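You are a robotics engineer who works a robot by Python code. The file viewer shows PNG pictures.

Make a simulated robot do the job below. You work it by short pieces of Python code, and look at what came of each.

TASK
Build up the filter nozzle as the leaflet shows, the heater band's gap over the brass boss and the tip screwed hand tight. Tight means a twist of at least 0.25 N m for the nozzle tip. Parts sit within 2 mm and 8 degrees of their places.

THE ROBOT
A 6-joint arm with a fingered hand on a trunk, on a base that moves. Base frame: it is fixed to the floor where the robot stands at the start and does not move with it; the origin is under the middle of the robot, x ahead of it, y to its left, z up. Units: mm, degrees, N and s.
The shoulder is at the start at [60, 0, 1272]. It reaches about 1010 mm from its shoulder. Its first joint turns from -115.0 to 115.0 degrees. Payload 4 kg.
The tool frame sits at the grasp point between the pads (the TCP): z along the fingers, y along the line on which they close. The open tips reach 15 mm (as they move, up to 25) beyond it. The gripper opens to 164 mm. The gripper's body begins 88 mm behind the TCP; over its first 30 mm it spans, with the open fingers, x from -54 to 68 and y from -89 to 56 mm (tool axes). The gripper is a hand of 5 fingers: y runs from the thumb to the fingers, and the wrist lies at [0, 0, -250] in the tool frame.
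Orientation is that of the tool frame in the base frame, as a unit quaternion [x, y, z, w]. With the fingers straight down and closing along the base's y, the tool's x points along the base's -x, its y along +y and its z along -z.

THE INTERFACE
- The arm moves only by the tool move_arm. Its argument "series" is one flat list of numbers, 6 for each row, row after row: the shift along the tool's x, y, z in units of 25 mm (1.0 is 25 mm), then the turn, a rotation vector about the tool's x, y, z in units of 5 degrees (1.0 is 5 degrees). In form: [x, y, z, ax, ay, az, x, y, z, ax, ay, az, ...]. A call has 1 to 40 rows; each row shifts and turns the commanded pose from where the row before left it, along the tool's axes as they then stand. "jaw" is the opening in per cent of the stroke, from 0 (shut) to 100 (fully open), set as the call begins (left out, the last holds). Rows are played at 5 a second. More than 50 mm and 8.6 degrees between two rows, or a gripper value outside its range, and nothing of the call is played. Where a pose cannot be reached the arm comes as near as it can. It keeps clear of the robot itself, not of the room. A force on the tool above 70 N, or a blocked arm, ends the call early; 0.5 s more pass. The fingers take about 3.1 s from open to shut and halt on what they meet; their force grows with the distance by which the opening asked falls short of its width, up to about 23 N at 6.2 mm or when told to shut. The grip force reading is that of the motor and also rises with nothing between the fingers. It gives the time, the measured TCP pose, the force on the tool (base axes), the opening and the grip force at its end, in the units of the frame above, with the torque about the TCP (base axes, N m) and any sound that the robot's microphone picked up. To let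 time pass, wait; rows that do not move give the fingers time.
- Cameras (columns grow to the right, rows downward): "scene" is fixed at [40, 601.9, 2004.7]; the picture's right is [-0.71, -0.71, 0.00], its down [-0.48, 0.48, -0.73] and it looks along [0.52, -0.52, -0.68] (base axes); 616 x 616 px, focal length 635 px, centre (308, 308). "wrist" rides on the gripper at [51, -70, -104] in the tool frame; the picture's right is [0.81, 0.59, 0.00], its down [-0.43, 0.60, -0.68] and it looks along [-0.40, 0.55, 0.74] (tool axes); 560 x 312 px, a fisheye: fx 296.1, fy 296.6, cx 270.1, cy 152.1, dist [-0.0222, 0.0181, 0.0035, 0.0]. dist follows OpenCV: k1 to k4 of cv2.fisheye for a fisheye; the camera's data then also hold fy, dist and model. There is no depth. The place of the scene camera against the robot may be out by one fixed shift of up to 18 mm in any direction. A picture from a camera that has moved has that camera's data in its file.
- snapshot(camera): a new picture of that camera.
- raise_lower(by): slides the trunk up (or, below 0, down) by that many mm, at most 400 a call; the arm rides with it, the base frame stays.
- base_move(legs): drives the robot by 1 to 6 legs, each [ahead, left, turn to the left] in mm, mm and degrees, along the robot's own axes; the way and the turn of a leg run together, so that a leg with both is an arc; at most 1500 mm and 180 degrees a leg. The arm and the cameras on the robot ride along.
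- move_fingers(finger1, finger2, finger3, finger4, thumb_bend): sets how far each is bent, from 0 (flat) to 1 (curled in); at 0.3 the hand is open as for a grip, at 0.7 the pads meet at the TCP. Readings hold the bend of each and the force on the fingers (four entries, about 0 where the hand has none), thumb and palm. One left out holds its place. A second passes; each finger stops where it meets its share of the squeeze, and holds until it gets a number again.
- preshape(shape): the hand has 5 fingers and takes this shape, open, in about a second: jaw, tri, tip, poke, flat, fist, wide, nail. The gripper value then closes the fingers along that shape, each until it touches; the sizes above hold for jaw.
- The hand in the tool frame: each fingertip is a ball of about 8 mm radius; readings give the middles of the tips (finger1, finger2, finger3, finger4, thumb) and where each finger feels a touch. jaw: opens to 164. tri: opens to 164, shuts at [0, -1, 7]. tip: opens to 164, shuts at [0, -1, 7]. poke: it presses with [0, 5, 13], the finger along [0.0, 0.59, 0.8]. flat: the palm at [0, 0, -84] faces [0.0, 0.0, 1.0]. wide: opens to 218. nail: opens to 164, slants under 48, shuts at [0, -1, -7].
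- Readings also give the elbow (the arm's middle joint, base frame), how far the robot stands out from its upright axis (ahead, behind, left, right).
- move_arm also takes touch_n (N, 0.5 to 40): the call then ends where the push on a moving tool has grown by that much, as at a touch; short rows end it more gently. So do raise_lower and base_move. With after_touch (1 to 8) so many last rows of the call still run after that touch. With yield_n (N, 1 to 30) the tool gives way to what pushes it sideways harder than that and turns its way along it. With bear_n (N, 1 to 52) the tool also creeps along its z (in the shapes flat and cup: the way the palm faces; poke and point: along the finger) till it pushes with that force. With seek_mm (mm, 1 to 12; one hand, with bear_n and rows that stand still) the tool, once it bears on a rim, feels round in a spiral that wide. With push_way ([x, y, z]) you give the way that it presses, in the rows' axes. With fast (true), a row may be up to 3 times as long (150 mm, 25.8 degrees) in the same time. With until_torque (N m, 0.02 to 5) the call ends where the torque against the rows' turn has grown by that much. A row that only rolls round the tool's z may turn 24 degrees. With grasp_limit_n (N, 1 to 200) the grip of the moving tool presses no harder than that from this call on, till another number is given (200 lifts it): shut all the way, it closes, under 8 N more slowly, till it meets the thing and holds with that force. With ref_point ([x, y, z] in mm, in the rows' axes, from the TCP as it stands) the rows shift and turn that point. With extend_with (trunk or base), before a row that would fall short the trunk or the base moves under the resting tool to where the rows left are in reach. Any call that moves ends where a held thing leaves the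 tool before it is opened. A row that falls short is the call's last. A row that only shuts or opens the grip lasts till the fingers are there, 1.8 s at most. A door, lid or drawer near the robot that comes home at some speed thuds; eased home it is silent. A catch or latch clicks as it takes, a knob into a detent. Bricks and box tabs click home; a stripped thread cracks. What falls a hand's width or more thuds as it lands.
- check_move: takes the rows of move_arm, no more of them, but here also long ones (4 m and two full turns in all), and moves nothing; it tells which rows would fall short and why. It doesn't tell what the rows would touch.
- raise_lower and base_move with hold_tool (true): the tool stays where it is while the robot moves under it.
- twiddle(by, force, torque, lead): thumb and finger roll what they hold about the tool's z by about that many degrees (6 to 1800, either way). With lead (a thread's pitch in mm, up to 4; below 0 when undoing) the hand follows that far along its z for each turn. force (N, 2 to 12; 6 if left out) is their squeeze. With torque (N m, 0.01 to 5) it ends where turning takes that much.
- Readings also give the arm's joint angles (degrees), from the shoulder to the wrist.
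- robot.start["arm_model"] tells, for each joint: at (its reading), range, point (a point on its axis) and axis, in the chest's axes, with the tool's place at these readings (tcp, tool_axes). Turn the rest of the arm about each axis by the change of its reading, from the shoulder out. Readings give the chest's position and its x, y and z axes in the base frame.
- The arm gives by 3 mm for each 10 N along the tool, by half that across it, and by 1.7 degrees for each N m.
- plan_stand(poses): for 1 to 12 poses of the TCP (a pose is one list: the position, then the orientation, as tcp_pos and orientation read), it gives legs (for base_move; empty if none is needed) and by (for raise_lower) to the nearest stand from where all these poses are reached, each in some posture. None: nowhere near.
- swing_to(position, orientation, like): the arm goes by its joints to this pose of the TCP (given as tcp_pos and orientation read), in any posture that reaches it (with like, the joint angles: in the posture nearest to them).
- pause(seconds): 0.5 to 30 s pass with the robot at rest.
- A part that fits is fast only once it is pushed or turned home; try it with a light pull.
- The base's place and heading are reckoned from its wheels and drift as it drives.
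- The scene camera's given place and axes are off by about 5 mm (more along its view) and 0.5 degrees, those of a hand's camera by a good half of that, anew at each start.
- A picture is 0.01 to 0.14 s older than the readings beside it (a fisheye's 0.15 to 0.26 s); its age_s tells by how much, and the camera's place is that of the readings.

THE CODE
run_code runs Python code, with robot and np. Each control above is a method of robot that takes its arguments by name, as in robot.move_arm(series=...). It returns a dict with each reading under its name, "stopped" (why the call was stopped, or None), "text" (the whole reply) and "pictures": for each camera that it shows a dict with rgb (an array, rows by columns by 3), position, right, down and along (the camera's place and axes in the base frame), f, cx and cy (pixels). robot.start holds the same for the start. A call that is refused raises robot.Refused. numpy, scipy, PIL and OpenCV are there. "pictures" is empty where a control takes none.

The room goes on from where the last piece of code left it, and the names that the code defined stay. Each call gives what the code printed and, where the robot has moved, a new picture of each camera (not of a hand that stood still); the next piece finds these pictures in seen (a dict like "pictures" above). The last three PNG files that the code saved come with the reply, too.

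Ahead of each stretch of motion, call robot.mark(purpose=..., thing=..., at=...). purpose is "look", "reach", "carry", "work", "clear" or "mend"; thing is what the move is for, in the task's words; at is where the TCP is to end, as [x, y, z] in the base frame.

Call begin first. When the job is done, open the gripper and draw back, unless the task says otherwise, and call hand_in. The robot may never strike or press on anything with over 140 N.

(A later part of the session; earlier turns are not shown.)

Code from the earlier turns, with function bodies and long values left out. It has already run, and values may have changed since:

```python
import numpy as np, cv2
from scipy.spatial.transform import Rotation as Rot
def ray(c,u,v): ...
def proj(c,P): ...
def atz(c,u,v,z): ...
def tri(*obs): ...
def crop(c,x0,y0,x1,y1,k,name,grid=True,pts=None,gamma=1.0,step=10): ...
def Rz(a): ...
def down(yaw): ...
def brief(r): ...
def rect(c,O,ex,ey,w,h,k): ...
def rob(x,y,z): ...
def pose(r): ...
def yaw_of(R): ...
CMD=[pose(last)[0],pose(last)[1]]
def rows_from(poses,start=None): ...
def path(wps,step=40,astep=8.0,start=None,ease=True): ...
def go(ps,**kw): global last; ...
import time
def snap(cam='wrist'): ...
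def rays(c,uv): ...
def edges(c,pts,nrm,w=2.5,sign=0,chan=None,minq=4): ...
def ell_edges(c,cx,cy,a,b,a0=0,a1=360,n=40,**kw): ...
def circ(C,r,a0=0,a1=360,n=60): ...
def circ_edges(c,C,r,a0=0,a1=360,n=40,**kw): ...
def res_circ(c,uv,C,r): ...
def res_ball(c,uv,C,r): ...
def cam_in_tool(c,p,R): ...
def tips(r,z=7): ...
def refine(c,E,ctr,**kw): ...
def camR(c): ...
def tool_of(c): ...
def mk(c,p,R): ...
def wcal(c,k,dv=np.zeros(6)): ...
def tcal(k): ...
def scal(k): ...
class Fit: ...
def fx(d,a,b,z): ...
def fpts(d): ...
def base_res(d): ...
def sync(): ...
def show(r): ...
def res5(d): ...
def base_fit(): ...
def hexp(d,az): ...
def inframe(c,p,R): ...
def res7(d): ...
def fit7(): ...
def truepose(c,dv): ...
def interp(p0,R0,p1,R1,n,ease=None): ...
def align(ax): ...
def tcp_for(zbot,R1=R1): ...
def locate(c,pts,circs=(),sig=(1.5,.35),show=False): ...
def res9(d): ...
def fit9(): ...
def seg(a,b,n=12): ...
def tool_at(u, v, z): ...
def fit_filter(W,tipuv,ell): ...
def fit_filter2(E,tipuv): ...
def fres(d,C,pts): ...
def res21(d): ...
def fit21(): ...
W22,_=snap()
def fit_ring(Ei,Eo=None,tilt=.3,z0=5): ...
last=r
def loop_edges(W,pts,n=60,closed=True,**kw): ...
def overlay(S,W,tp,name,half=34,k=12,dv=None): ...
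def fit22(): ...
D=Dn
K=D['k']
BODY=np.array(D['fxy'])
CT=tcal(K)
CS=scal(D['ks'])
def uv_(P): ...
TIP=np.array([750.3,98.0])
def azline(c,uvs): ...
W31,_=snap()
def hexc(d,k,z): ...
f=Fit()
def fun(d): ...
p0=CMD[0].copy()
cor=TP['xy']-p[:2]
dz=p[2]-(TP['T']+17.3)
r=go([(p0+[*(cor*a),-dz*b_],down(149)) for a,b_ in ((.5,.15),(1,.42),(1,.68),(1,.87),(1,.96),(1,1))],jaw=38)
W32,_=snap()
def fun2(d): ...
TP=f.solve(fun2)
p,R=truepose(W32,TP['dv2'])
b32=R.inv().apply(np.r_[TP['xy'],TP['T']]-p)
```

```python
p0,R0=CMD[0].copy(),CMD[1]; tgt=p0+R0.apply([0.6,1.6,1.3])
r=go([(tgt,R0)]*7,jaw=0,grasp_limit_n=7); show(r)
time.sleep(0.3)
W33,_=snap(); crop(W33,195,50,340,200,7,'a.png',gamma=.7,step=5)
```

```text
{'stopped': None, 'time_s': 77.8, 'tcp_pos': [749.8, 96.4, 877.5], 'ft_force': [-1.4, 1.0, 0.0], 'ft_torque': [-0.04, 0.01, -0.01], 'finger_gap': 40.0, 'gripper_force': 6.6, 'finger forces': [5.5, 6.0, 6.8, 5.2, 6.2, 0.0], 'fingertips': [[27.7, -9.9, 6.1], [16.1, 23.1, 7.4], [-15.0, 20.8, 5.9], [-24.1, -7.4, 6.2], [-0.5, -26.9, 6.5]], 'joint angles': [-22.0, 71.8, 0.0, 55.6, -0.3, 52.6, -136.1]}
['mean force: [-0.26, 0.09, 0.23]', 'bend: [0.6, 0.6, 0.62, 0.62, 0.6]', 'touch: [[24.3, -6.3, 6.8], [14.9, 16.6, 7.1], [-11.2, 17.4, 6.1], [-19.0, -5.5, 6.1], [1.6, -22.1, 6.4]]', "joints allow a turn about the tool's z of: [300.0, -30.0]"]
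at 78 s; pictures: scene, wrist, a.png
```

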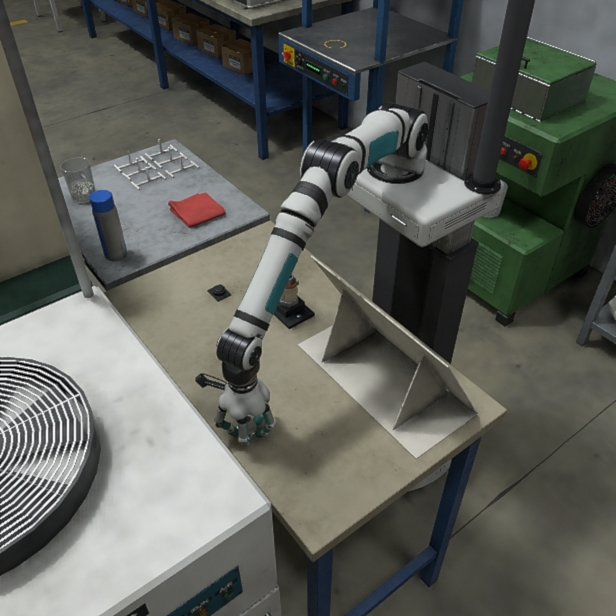

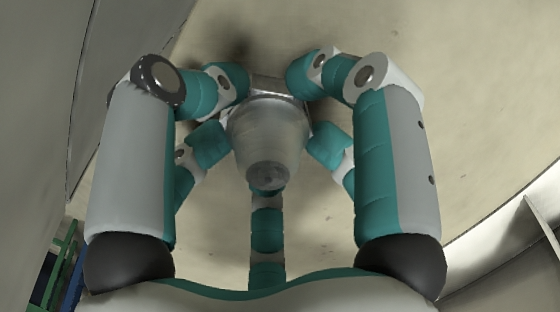

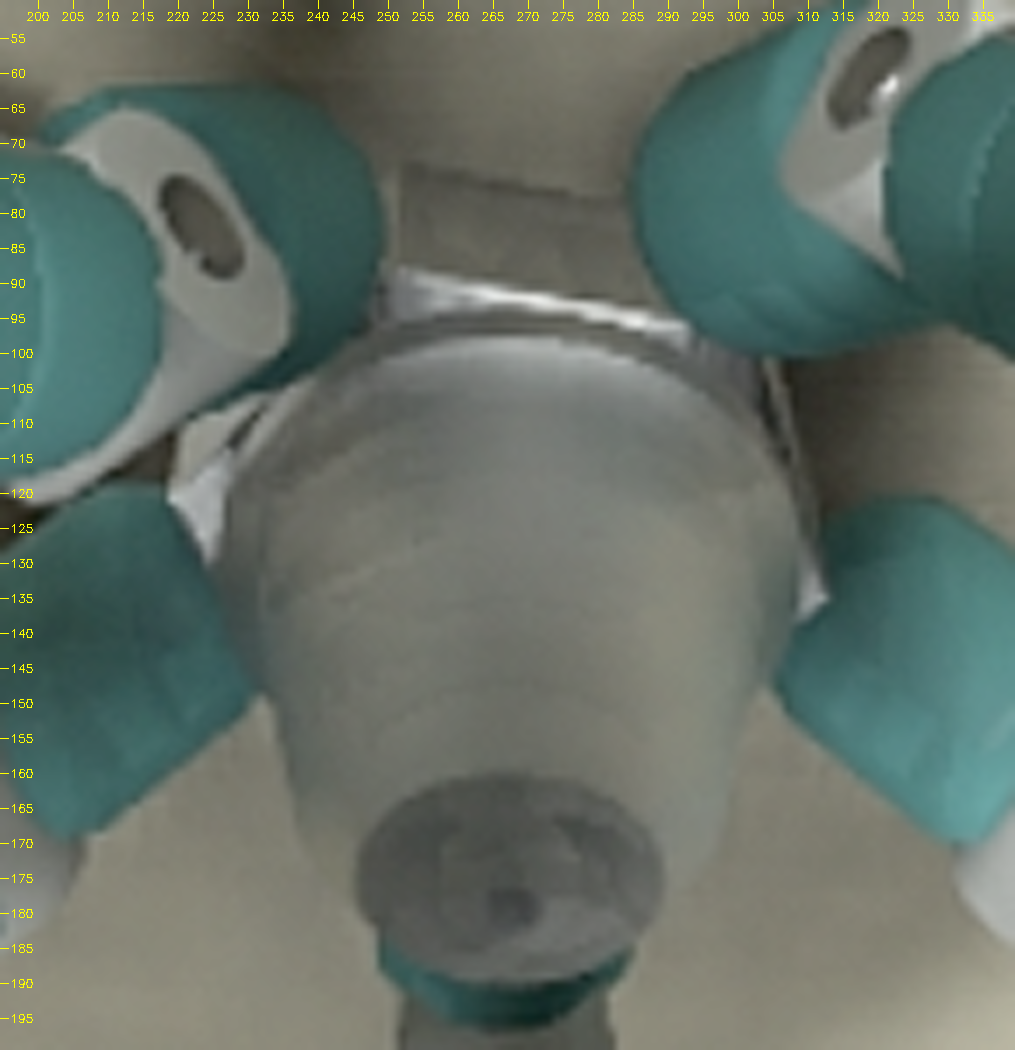

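```python
def fit_tip(obs,show=True):
    "tip pose in the tool frame; obs: {(corner,level) or 'hole': uv}"
    f=Fit();f.add('c',[0,0,16.5],[1.5,1.5,1.5]);f.add('t',[0,0],1.5);f.add('a',-72.)
    def fun(d):
        Rt=Rot.from_rotvec([*d['t'],0],degrees=True); X=[]
        for k in obs:
            if k=='hole': X.append([0,0,-TP['H']])
            else: a=np.radians(d['a']-60*k[0]); X.append([TP['R']*np.cos(a),TP['R']*np.sin(a),-TP['hh']*k[1]])
        return [(proj(CT,d['c']+Rt.apply(X))-np.array(list(obs.values())))/.5]
    return f.solve(fun,show=show)
ti=fit_tip({(0,1):(250.5,87.7),(0,0):(251.5,72.8),(1,1):(218.8,120.3),(-2,1):(313,135.5),'hole':(267.8,179.2)})
tgt=np.r_[BODY,997.3+6+ti['c'][2]]-np.r_[down(151).apply(ti['c'])[:2],0]
robot.mark(purpose='carry',thing='nozzle tip',at=[float(x) for x in tgt])
p0=CMD[0].copy()
ps=path([[p0[0]+1,p0[1]-1,905,149],[800,55,985,149],[900,-45,1035,150],[955,-160,1045,151],[tgt[0],tgt[1]+4,1035,151],[*tgt,151]])
print([q[0].round(0).tolist() for q in ps])
r=go(ps); show(r)
time.sleep(0.3)
W34,_=snap(); print(tgt,tool_of(W34)[0],tool_of(W34)[1].apply([0,0,1])); crop(W34,170,0,365,200,6,'a.png',gamma=.7,step=5)
```

```text
c [ 0.3  -0.13 17.5 ] +- [0.3  0.33 0.59]
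t [ 0.9 -0.3] +- [0.57 0.52]
a -71.3 +- 0.48
rms [0.4]
[[748.0, 94.0, 898.0], [758.0, 87.0, 934.0], [778.0, 72.0, 964.0], [803.0, 53.0, 987.0], [829.0, 31.0, 1005.0], [856.0, 6.0, 1019.0], [881.0, -21.0, 1029.0], [904.0, -52.0, 1036.0], [925.0, -84.0, 1040.0], [943.0, -118.0, 1044.0], [954.0, -155.0, 1045.0], [958.0, -194.0, 1044.0], [960.0, -232.0, 1037.0], [960.0, -240.0, 1021.0]]
{'stopped': None, 'time_s': 81.1, 'tcp_pos': [962.8, -240.8, 1022.4], 'ft_force': [0.0, 0.6, -2.0], 'ft_torque': [0.02, -0.01, 0.0], 'finger_gap': 40.0, 'gripper_force': 7.2, 'finger forces': [6.1, 6.3, 6.2, 5.0, 6.2, 0.0], 'fingertips': [[27.7, -9.9, 6.1], [16.1, 23.1, 7.4], [-14.5, 19.5, 6.3], [-24.1, -7.4, 6.2], [-0.5, -26.9, 6.5]], 'joint angles': [0.6, 12.6, 0.0, 138.6, -0.5, 28.8, -160.4]}
['bend: [0.59, 0.6, 0.62, 0.62, 0.6]', 'touch: [[24.0, -6.3, 5.9], [15.7, 17.3, 5.4], [-11.8, 17.5, 6.1], [-17.5, -7.6, 6.1], [1.6, -22.6, 6.1]]', "joints allow a turn about the tool's z of: [330.0, -10.0]"]
[ 960.16644255 -240.30697361 1020.8031921 ] [ 962.00028248 -239.82749756 1021.99825225] [ 0.00594378 -0.00172269 -0.99998085]
at 81 s; pictures: scene, wrist, a.png
```

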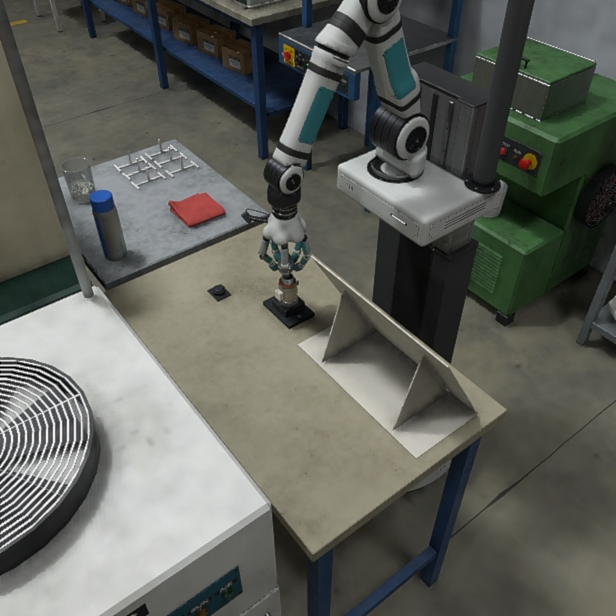

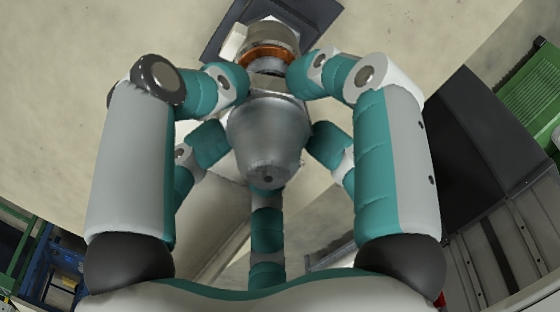

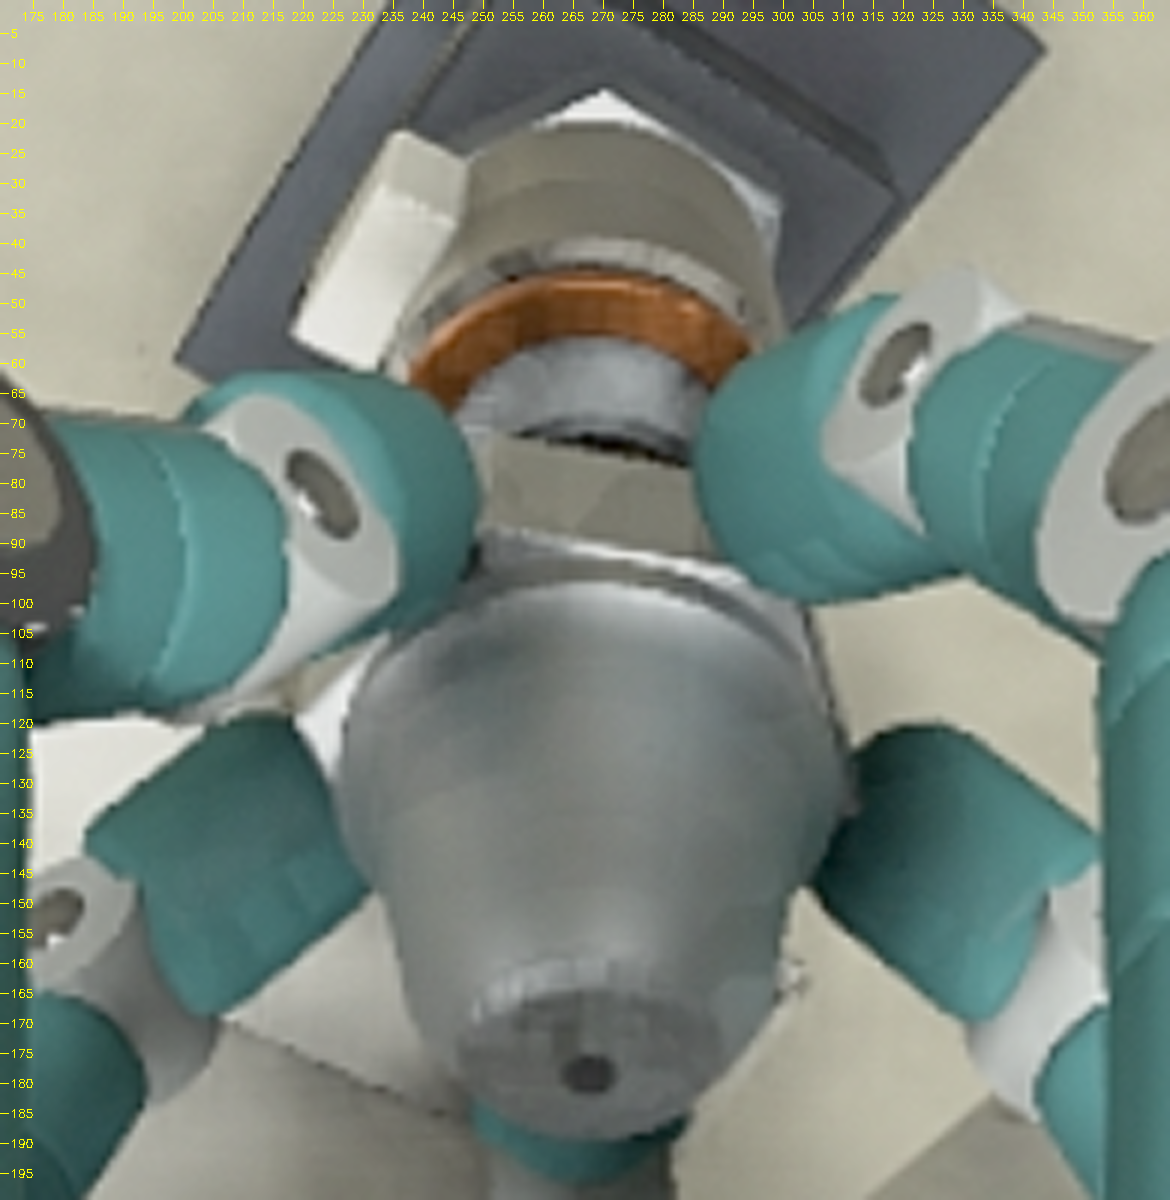

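```python
ti=fit_tip({(0,1):(250.3,86.3),(0,0):(251.3,71.3),(1,1):(218.8,119.3),(-2,1):(313,134),'hole':(267.7,178.5)})
pts34={'pFL':(198.2,59.2),'pNR':(344.2,7.3),30:(270.2,14),-30:(299.8,33.8),'bNR':(319.2,32)}
Eri=ell_edges(W34,268.3,77.5,26,22,215,320,16,w=1.5,sign=-1,chan=[0,0,1],minq=3)
dv34=locate(W34,pts34,[(Eri,965.1,D['rri'])],sig=(1.2,.3)); C=wcal(W34,K,dv34)
p,R=truepose(W34,dv34); b=p+R.apply(ti['c']); print('tool',p,'tip bottom-body',b-np.r_[BODY,D['ztop']],'axis',(R*Rot.from_rotvec([*ti['t'],0],degrees=True)).apply([0,0,1]))
crop(W34,225,5,315,95,11,'a.png',gamma=.7,step=5,pts=np.vstack([Eri,proj(C,circ(fx(D,0,0,D['ztop']),D['rb'],-30,80,14)),proj(C,circ(fx(D,0,0,965.1),D['rro'],-30,80,14))]))
S34,_=snap('scene'); crop(S34,264,245,310,295,20,'c.png',gamma=.7,step=5,pts=proj(CS,circ(b,22,45,225,n=12)))
```

```text
c [ 0.8  -0.81 17.64] +- [0.32 0.35 0.64]
t [1.36 0.06] +- [0.62 0.55]
a -71.49 +- 0.51
rms [0.61]
dv [0.5  1.22 0.22 0.1  0.19 0.16] +- [0.38 0.33 0.71 0.16 0.16 0.19]
rms [1.03, 0.34]
tool [ 962.49986721 -238.60337807 1022.21411167] tip bottom-body [ 3.14148409  2.06073727 25.86326868] axis [ 0.01505497  0.0204268  -0.999678  ]
at 81 s; pictures: a.png, c.png
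```

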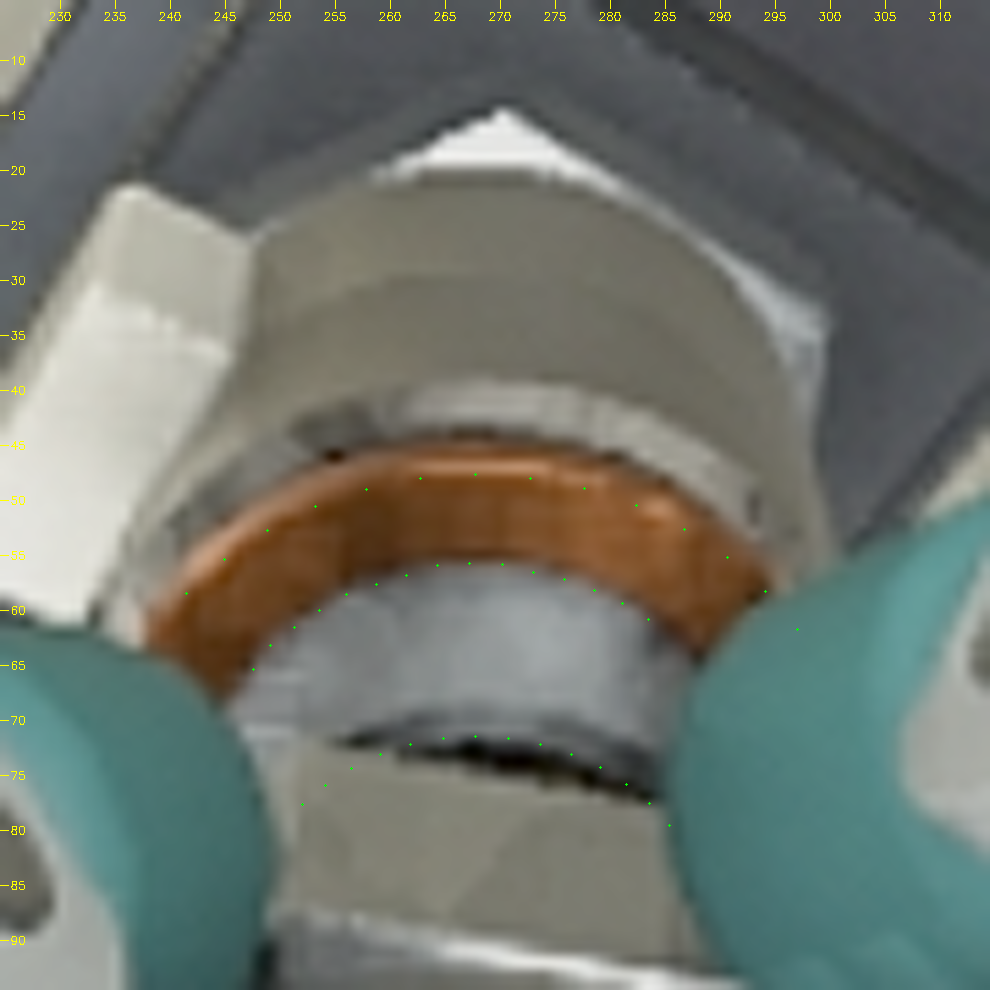

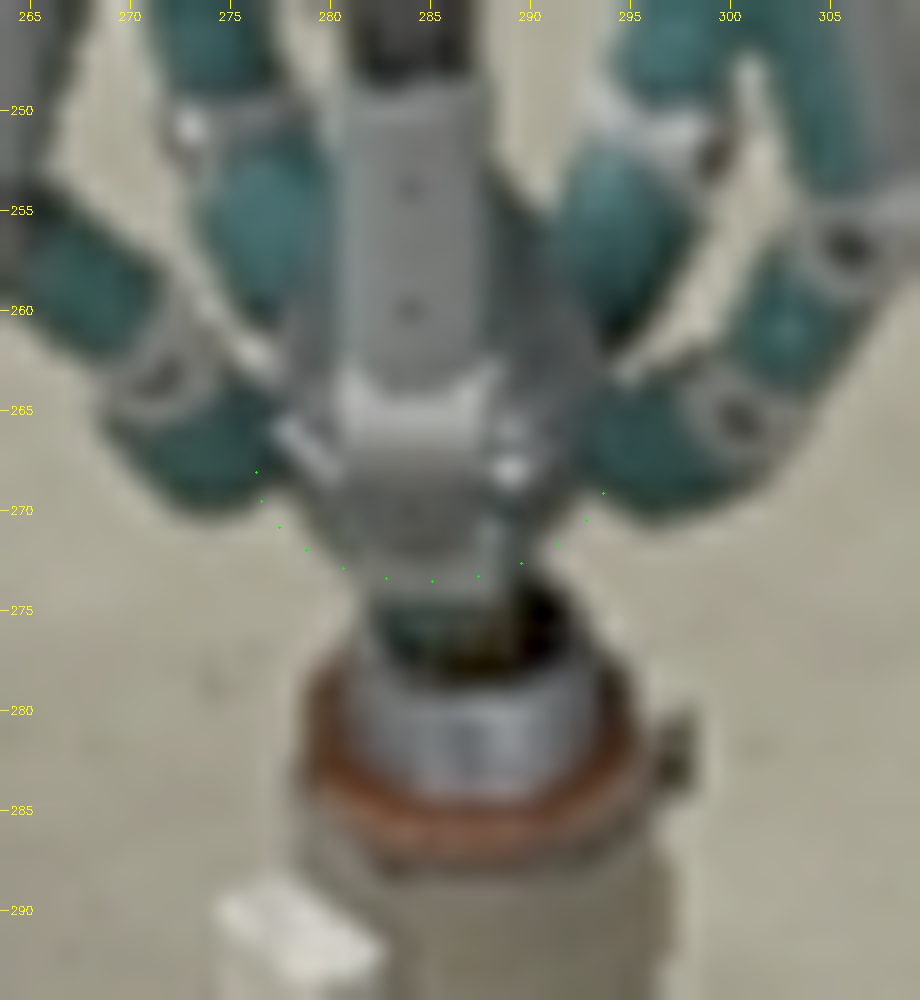

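```python
p0,R0=CMD[0].copy(),CMD[1]; cor=-(b[:2]-BODY)*0.92
robot.mark(purpose='carry',thing='nozzle tip',at=[float(BODY[0]),float(BODY[1]),995.])
r=go([(p0+[*cor,-dz],R0) for dz in (4,12,19,23)]); show(r)
time.sleep(0.3)
W35,_=snap(); print(tool_of(W35)[0],tool_of(W35)[1].apply([0,0,1])); crop(W35,180,0,365,130,6,'a.png',gamma=.7,step=5)
```

```text
{'stopped': None, 'time_s': 83.0, 'tcp_pos': [958.2, -241.9, 997.6], 'ft_force': [-0.3, -0.3, -2.1], 'ft_torque': [-0.03, 0.02, 0.03], 'finger_gap': 39.5, 'gripper_force': 7.1, 'finger forces': [6.5, 6.7, 6.0, 4.7, 6.1, 0.0], 'fingertips': [[27.7, -9.9, 6.1], [15.8, 23.3, 6.4], [-14.5, 19.5, 6.3], [-24.1, -7.4, 6.2], [-0.5, -26.9, 6.5]], 'joint angles': [0.1, 16.6, 0.0, 138.6, -0.7, 24.8, -159.7]}
['bend: [0.59, 0.6, 0.62, 0.62, 0.6]', 'touch: [[24.1, -5.9, 6.3], [14.1, 17.4, 5.9], [-11.5, 17.0, 6.2], [-18.0, -5.6, 6.2], [1.4, -22.5, 6.0]]', "joints allow a turn about the tool's z of: [330.0, -10.0]"]
[ 958.98616329 -240.07831145  997.4059175 ] [ 4.18146229e-03 -9.15927502e-04 -9.99990838e-01]
at 83 s; pictures: scene, wrist, a.png
```

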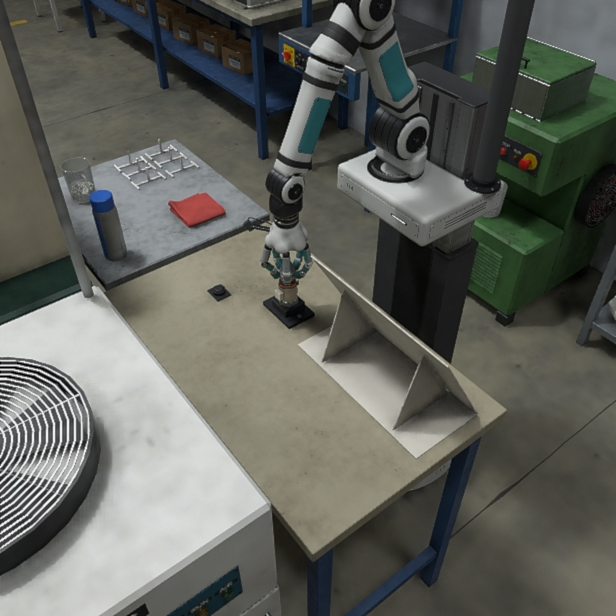

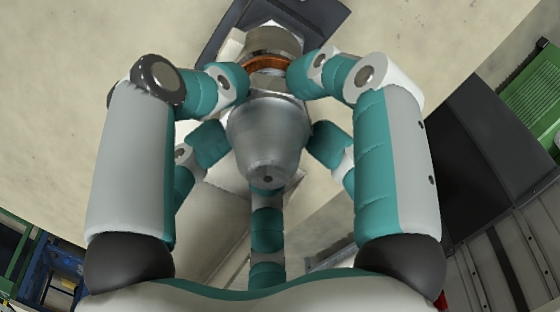

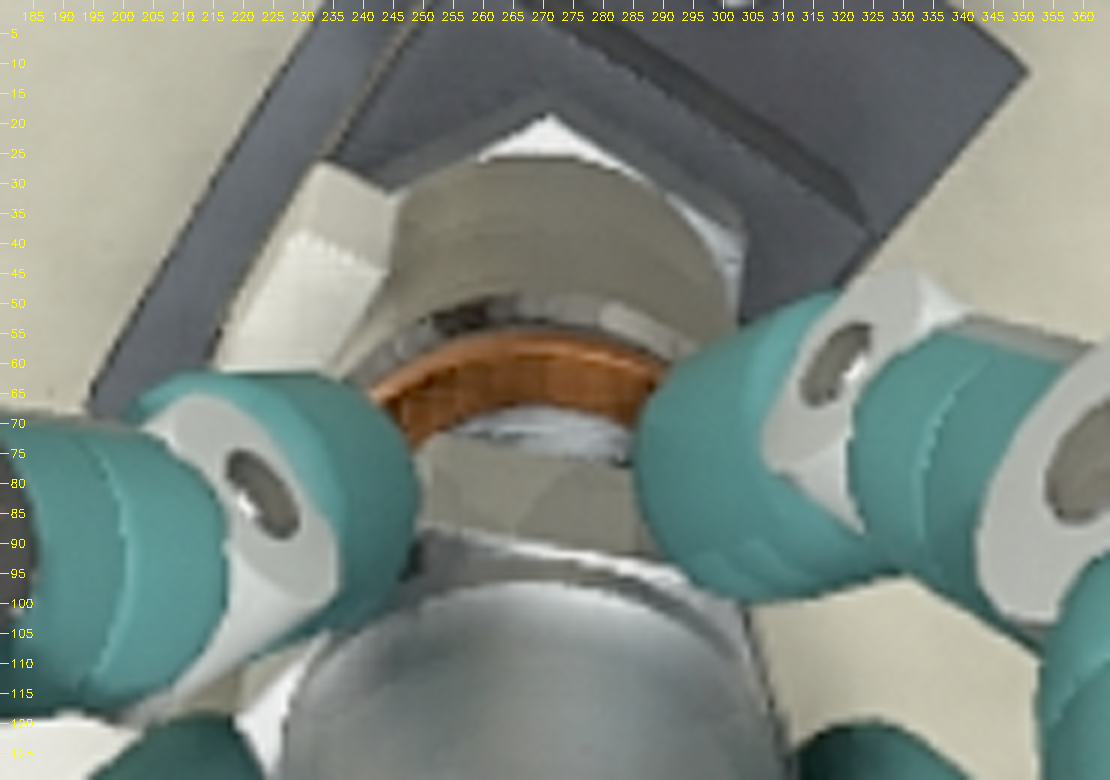

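```python
pts35={'pNR':(351.3,11.2),30:(271.2,18.4),-30:(303.7,39.5),'bNR':(324.8,38)}
Eri35=ell_edges(W35,269,91.5,28.5,24.3,232,305,14,w=1.5,sign=-1,chan=[0,0,1],minq=3)
dv35=locate(W35,pts35,[(Eri35,965.1,D['rri'])],sig=(1.2,.3)); C=wcal(W35,K,dv35)
p,R=truepose(W35,dv35); b=p+R.apply(ti['c']); print('tool',p,'tip bottom-body',b-np.r_[BODY,D['ztop']],'tool axis',R.apply([0,0,1]))
crop(W35,225,5,315,95,11,'a.png',gamma=.7,step=5,pts=np.vstack([Eri35,proj(C,circ(fx(D,0,0,965.1),D['rro'],-30,80,14))]))
```

```text
dv [-0.23  0.43  0.99  0.05 -0.18  0.14] +- [0.5  0.33 0.96 0.19 0.22 0.26]
rms [0.87, 0.36]
tool [ 958.75704017 -239.64423777  998.39739828] tip bottom-body [-0.51702166  1.01712709  2.05212109] tool axis [ 7.35943715e-03  3.12386893e-05 -9.99972918e-01]
at 83 s; pictures: a.png
```

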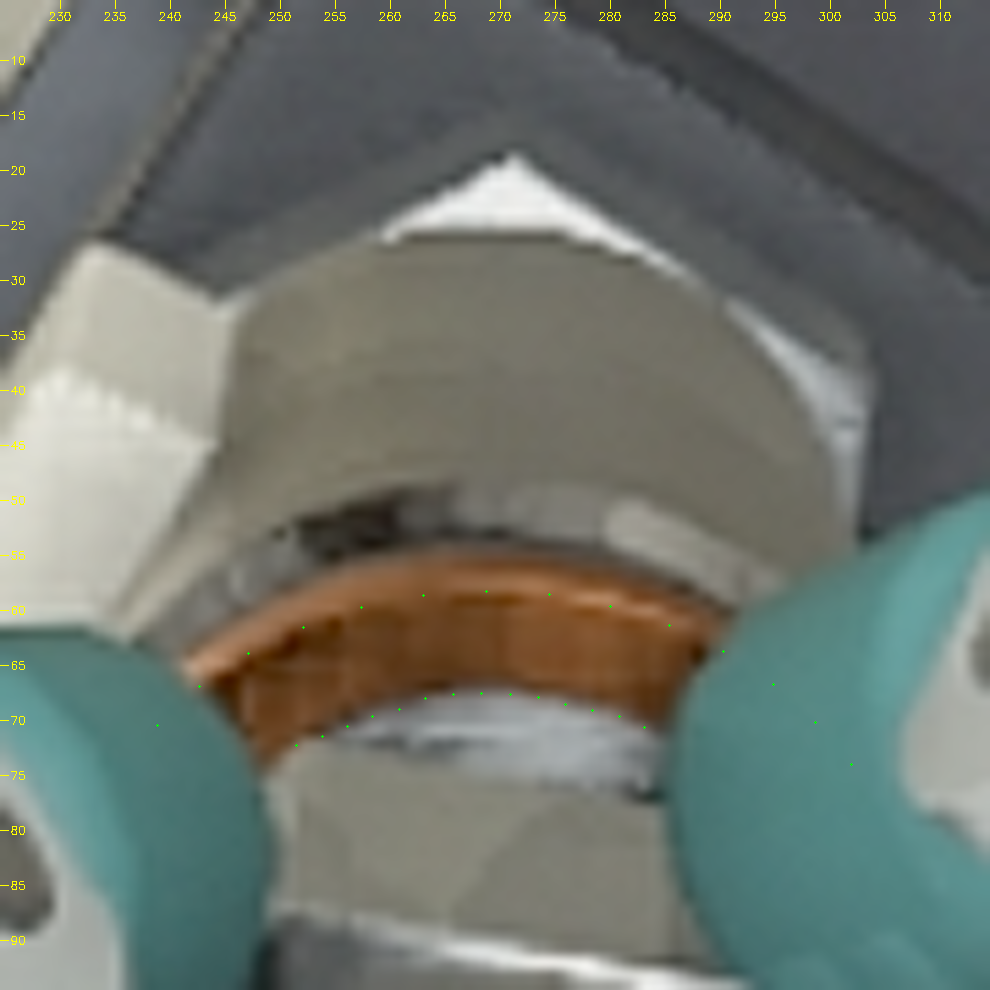

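```python
p0,R0=CMD[0].copy(),CMD[1]; cor=np.array([0.3,-0.9])
r=go([(p0+[*cor,-dz],R0) for dz in (1,3,5,7,9,11,13)],touch_n=4); show(r)
time.sleep(0.3)
W36,_=snap(); print(p0,tool_of(W36)[0],tool_of(W36)[1].apply([0,0,1])); crop(W36,180,0,365,200,6,'a.png',gamma=.7,step=5)
```

```text
{'stopped': "stopped in row 4: the force on the tool changed by as much as was asked; the commanded pose now lies on the row's line, as far along as the tool got", 'time_s': 84.4, 'tcp_pos': [957.7, -241.8, 995.5], 'ft_force': [-0.4, -0.4, -0.1], 'ft_torque': [-0.04, -0.03, 0.0], 'finger_gap': 38.0, 'gripper_force': 7.3, 'finger forces': [6.8, 6.7, 7.1, 4.4, 6.0, 0.0], 'fingertips': [[27.9, -10.2, 6.9], [16.7, 22.5, 5.8], [-14.5, 19.5, 6.3], [-24.1, -7.4, 6.2], [0.4, -26.6, 6.9]], 'joint angles': [0.0, 16.9, 0.0, 138.6, -0.8, 24.5, -159.4]}
['bend: [0.59, 0.6, 0.62, 0.62, 0.61]', 'touch: [[24.3, -5.9, 6.7], [15.4, 16.7, 6.0], [-11.3, 15.6, 6.0], [-18.3, -7.3, 6.2], [0.9, -21.4, 7.3]]', "joints allow a turn about the tool's z of: [330.0, -10.0]", "stopped in row 4: the force on the tool changed by as much as was asked; the commanded pose now lies on the row's line, as far along as the tool got"]
[ 957.27627718 -242.2028519   997.8031921 ] [ 957.1515427  -239.01508444  996.53026981] [ 0.00581348 -0.00232787 -0.99998039]
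at 84 s; pictures: scene, wrist, a.png
```

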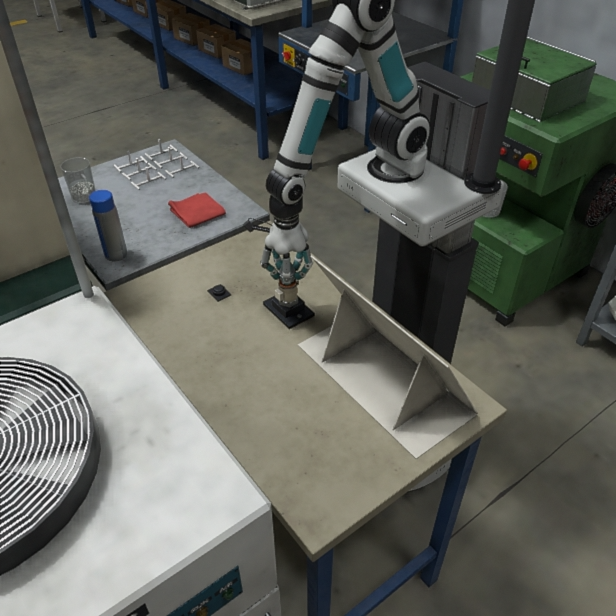

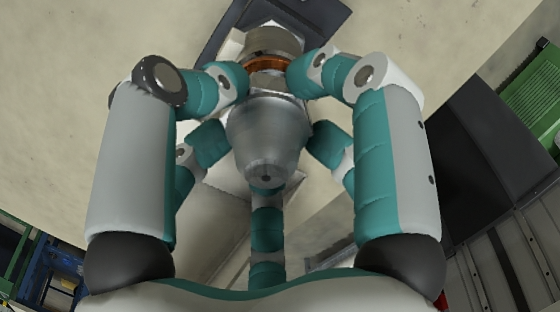

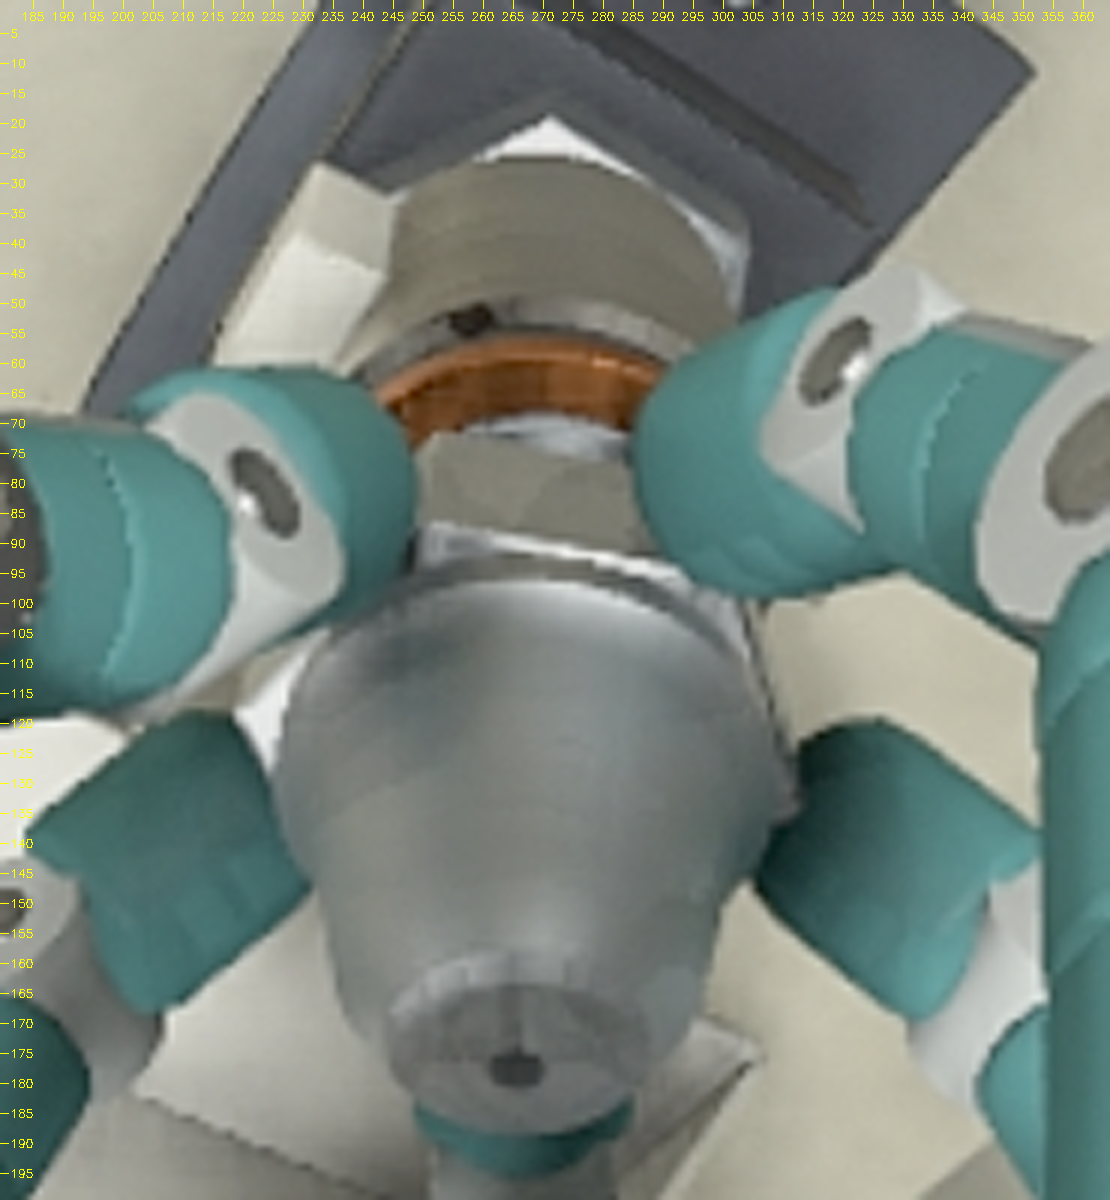

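```python
ti2=fit_tip({(0,1):(250.3,86),(0,0):(251.7,71),(1,1):(218.5,118.7),(-2,1):(312.8,134.7),'hole':(265.5,177.7)})
pts36={'pNR':(352.5,11.5),30:(271.4,18.5),-30:(304.2,40),'bNR':(325.5,38.3)}
Eri36=ell_edges(W36,269.3,92.7,28.5,24.3,240,305,14,w=1.5,sign=-1,chan=[0,0,1],minq=3)
dv36=locate(W36,pts36,[(Eri36,965.1,D['rri'])],sig=(1.2,.3)); C=wcal(W36,K,dv36)
p,R=truepose(W36,dv36); b=p+R.apply(ti2['c']); print('tool',p,'tip bottom-body',b-np.r_[BODY,D['ztop']],'tip axis',(R*Rot.from_rotvec([*ti2['t'],0],degrees=True)).apply([0,0,1]))
S36,_=snap('scene'); crop(S36,264,255,310,300,20,'c.png',gamma=.7,step=5,pts=proj(CS,np.vstack([circ(b,22,45,225,n=12),p+R.apply(np.array(last['fingertips']))])))
```

```text
c [ 0.78 -0.59 17.74] +- [0.3  0.33 0.61]
t [0.25 0.65] +- [0.57 0.54]
a -71.31 +- 0.5
rms [0.53]
dv [ 1.22 -0.61 -0.27  0.09 -0.03  0.17] +- [0.46 0.35 0.9  0.2  0.21 0.27]
rms [1.12, 0.33]
tool [ 958.37093627 -239.62807376  996.26453317] tip bottom-body [-1.04014258  0.84439466 -0.18825781] tip axis [ 0.01842791 -0.00241689 -0.99982727]
at 84 s; pictures: c.png
```

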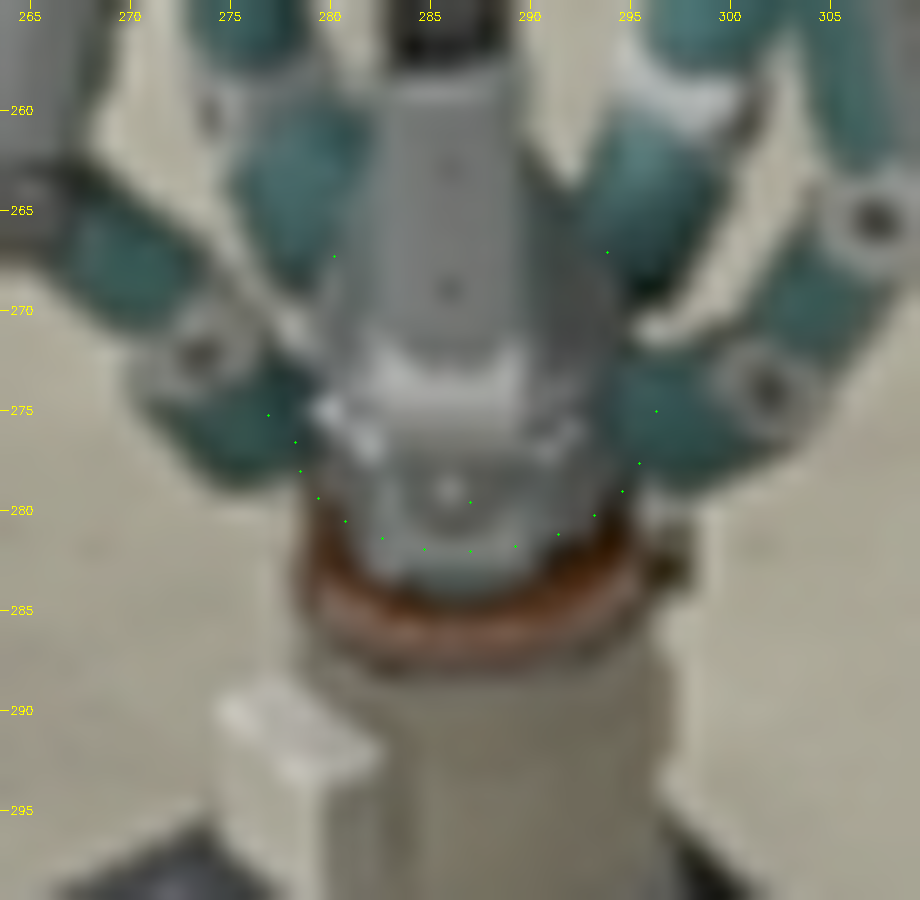

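```python
p0,R0=CMD[0].copy(),down(151); CMD[1]=R0; cor=np.array([1.2,-1.1,0])
robot.mark(purpose='work',thing='nozzle tip',at=[float(BODY[0]),float(BODY[1]),992.])
r=go([(p0+cor*a,R0) for a in (.5,1,1,1,1,1,1)],bear_n=3); show(r)
time.sleep(0.3)
W37,_=snap(); print(tool_of(W37)[0],tool_of(W37)[1].apply([0,0,1])); crop(W37,180,0,365,200,6,'a.png',gamma=.7,step=5)
```

```text
{'stopped': None, 'time_s': 86.2, 'tcp_pos': [959.0, -243.1, 991.1], 'ft_force': [-3.1, -0.5, -2.9], 'ft_torque': [0.03, 0.0, 0.01], 'finger_gap': 37.7, 'gripper_force': 7.1, 'finger forces': [6.2, 6.8, 7.5, 4.5, 6.4, 0.0], 'fingertips': [[27.9, -10.2, 6.9], [16.7, 22.5, 5.8], [-14.5, 19.5, 6.3], [-24.2, -8.9, 6.1], [0.4, -26.6, 6.9]], 'joint angles': [0.3, 17.6, 0.0, 138.7, -0.6, 23.7, -160.0]}
['mean force: [-1.32, 0.02, -2.17]', 'bend: [0.59, 0.6, 0.62, 0.62, 0.61]', 'touch: [[24.1, -5.6, 7.1], [15.0, 17.4, 6.5], [-11.5, 15.7, 6.0], [-18.0, -6.4, 5.7], [1.2, -21.7, 6.5]]', "joints allow a turn about the tool's z of: [330.0, -10.0]"]
[ 960.31328947 -240.23912493  990.99263904] [ 0.00590477 -0.00148281 -0.99998147]
at 86 s; pictures: scene, wrist, a.png
```

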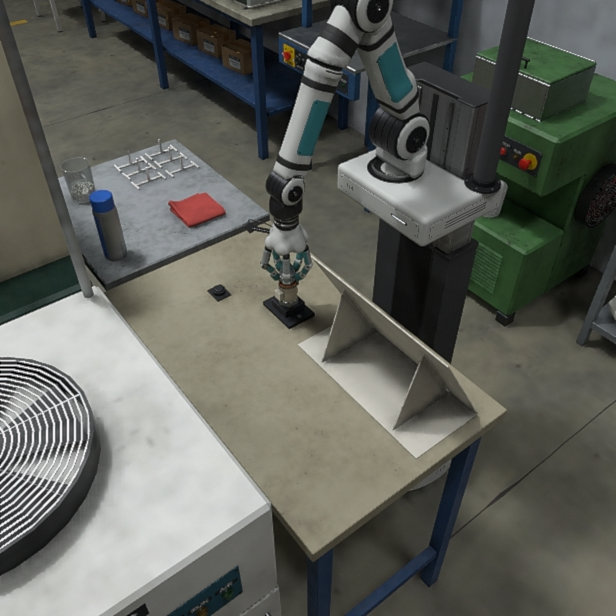

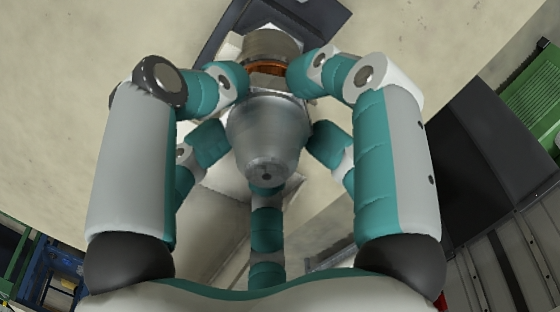

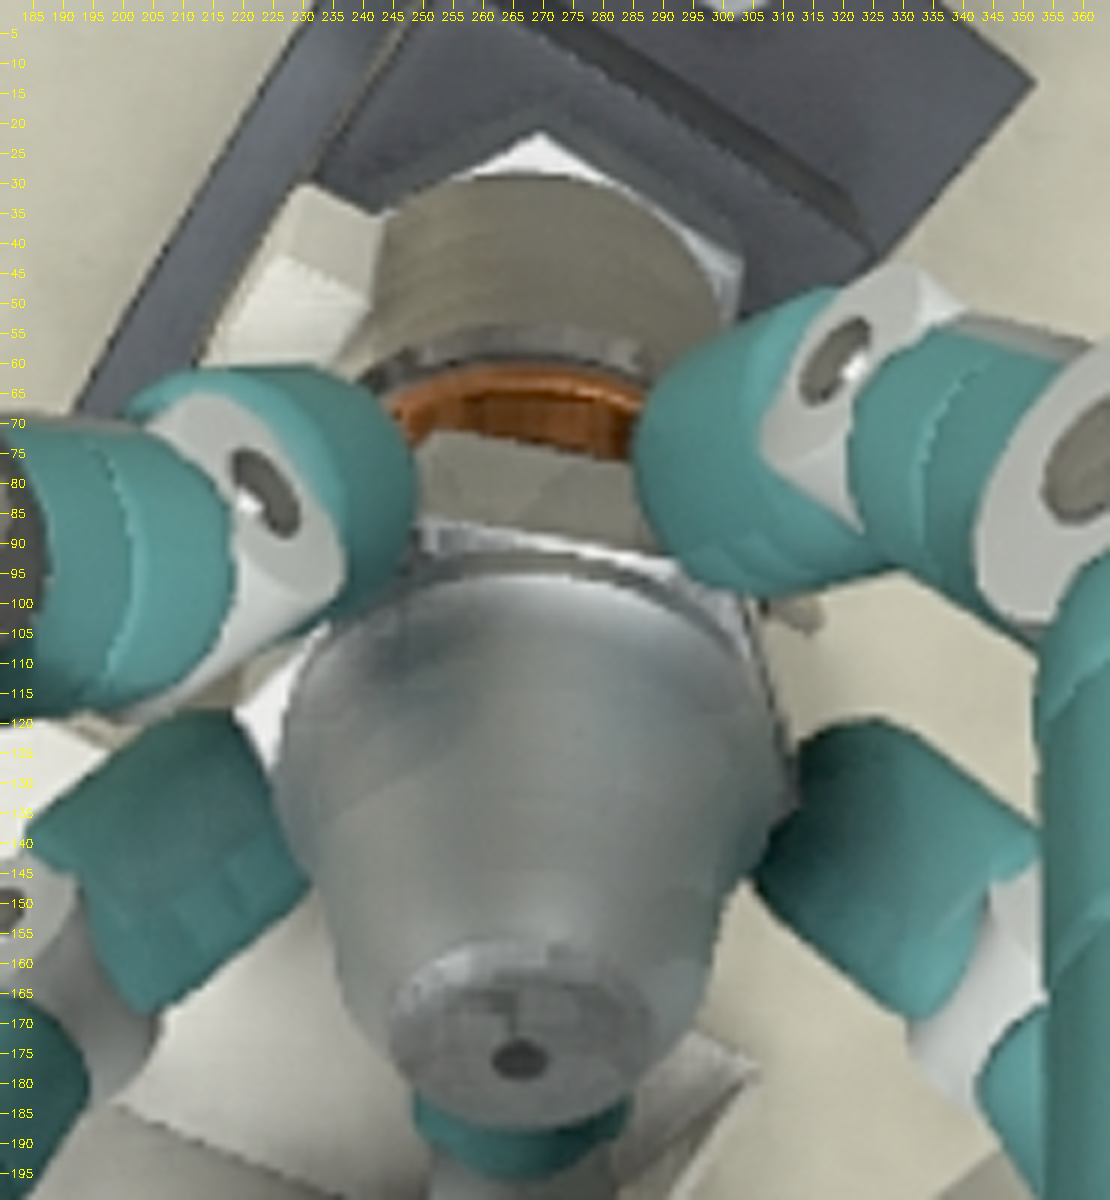

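```python
def stroke(deg,n,lead=0,**kw):
    global last
    r=robot.move_arm(series=[0.]*6*lead+[0,0,0,0,0,deg/n/5]*n,**kw); last=r; return r
def line(r):
    R=Rot.from_quat(r['orientation'])
    print(r['time_s'],'tcp',r['tcp_pos'],'yaw %.1f'%yaw_of(R),'F',r['ft_force'],'T',r['ft_torque'],'fing',r['finger forces'],'j7',r['joint angles'][-1],'|',r['stopped'],[l for l in r['text'].split('\n') if 'sound' in l or 'heard' in l or 'mean' in l or 'torque' in l.lower() and not l.startswith('ft_')])
robot.mark(purpose='work',thing='nozzle tip',at=[float(BODY[0]),float(BODY[1]),988.])
r=stroke(180,9,lead=3,bear_n=4,until_torque=0.3); show(r); line(r)
time.sleep(0.3)
W38,_=snap(); print(tool_of(W38)[0],tool_of(W38)[1].apply([0,0,1])); crop(W38,180,0,365,200,6,'a.png',gamma=.7,step=5)
```

```text
{'stopped': None, 'time_s': 89.6, 'tcp_pos': [960.9, -242.4, 987.6], 'ft_force': [5.2, -0.4, 2.0], 'ft_torque': [0.03, 0.04, 0.02], 'finger_gap': 39.2, 'gripper_force': 7.0, 'finger forces': [6.3, 7.6, 7.8, 4.3, 6.7, 0.1], 'fingertips': [[27.9, -10.2, 6.9], [15.8, 23.4, 7.9], [-14.9, 20.6, 6.2], [-23.7, -7.6, 5.5], [-0.2, -27.2, 5.1]], 'joint angles': [0.4, 18.0, 0.0, 138.7, -1.1, 23.2, 20.3]}
['bend: [0.6, 0.6, 0.62, 0.62, 0.6]', 'touch: [[23.9, -5.6, 6.8], [14.9, 17.7, 7.7], [-11.5, 16.6, 5.5], [-19.1, -7.2, 5.7], [0.6, -20.9, 5.6]]', "joints allow a turn about the tool's z of: [150.0, -190.0]"]
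89.6 tcp [960.9, -242.4, 987.6] yaw -29.0 F [5.2, -0.4, 2.0] T [0.03, 0.04, 0.02] fing [6.3, 7.6, 7.8, 4.3, 6.7, 0.1] j7 20.3 | None []
[ 960.96521686 -240.27154241  988.59602768] [ 7.75931036e-03 -4.33901425e-04 -9.99969802e-01]
at 90 s; pictures: scene, wrist, a.png
```

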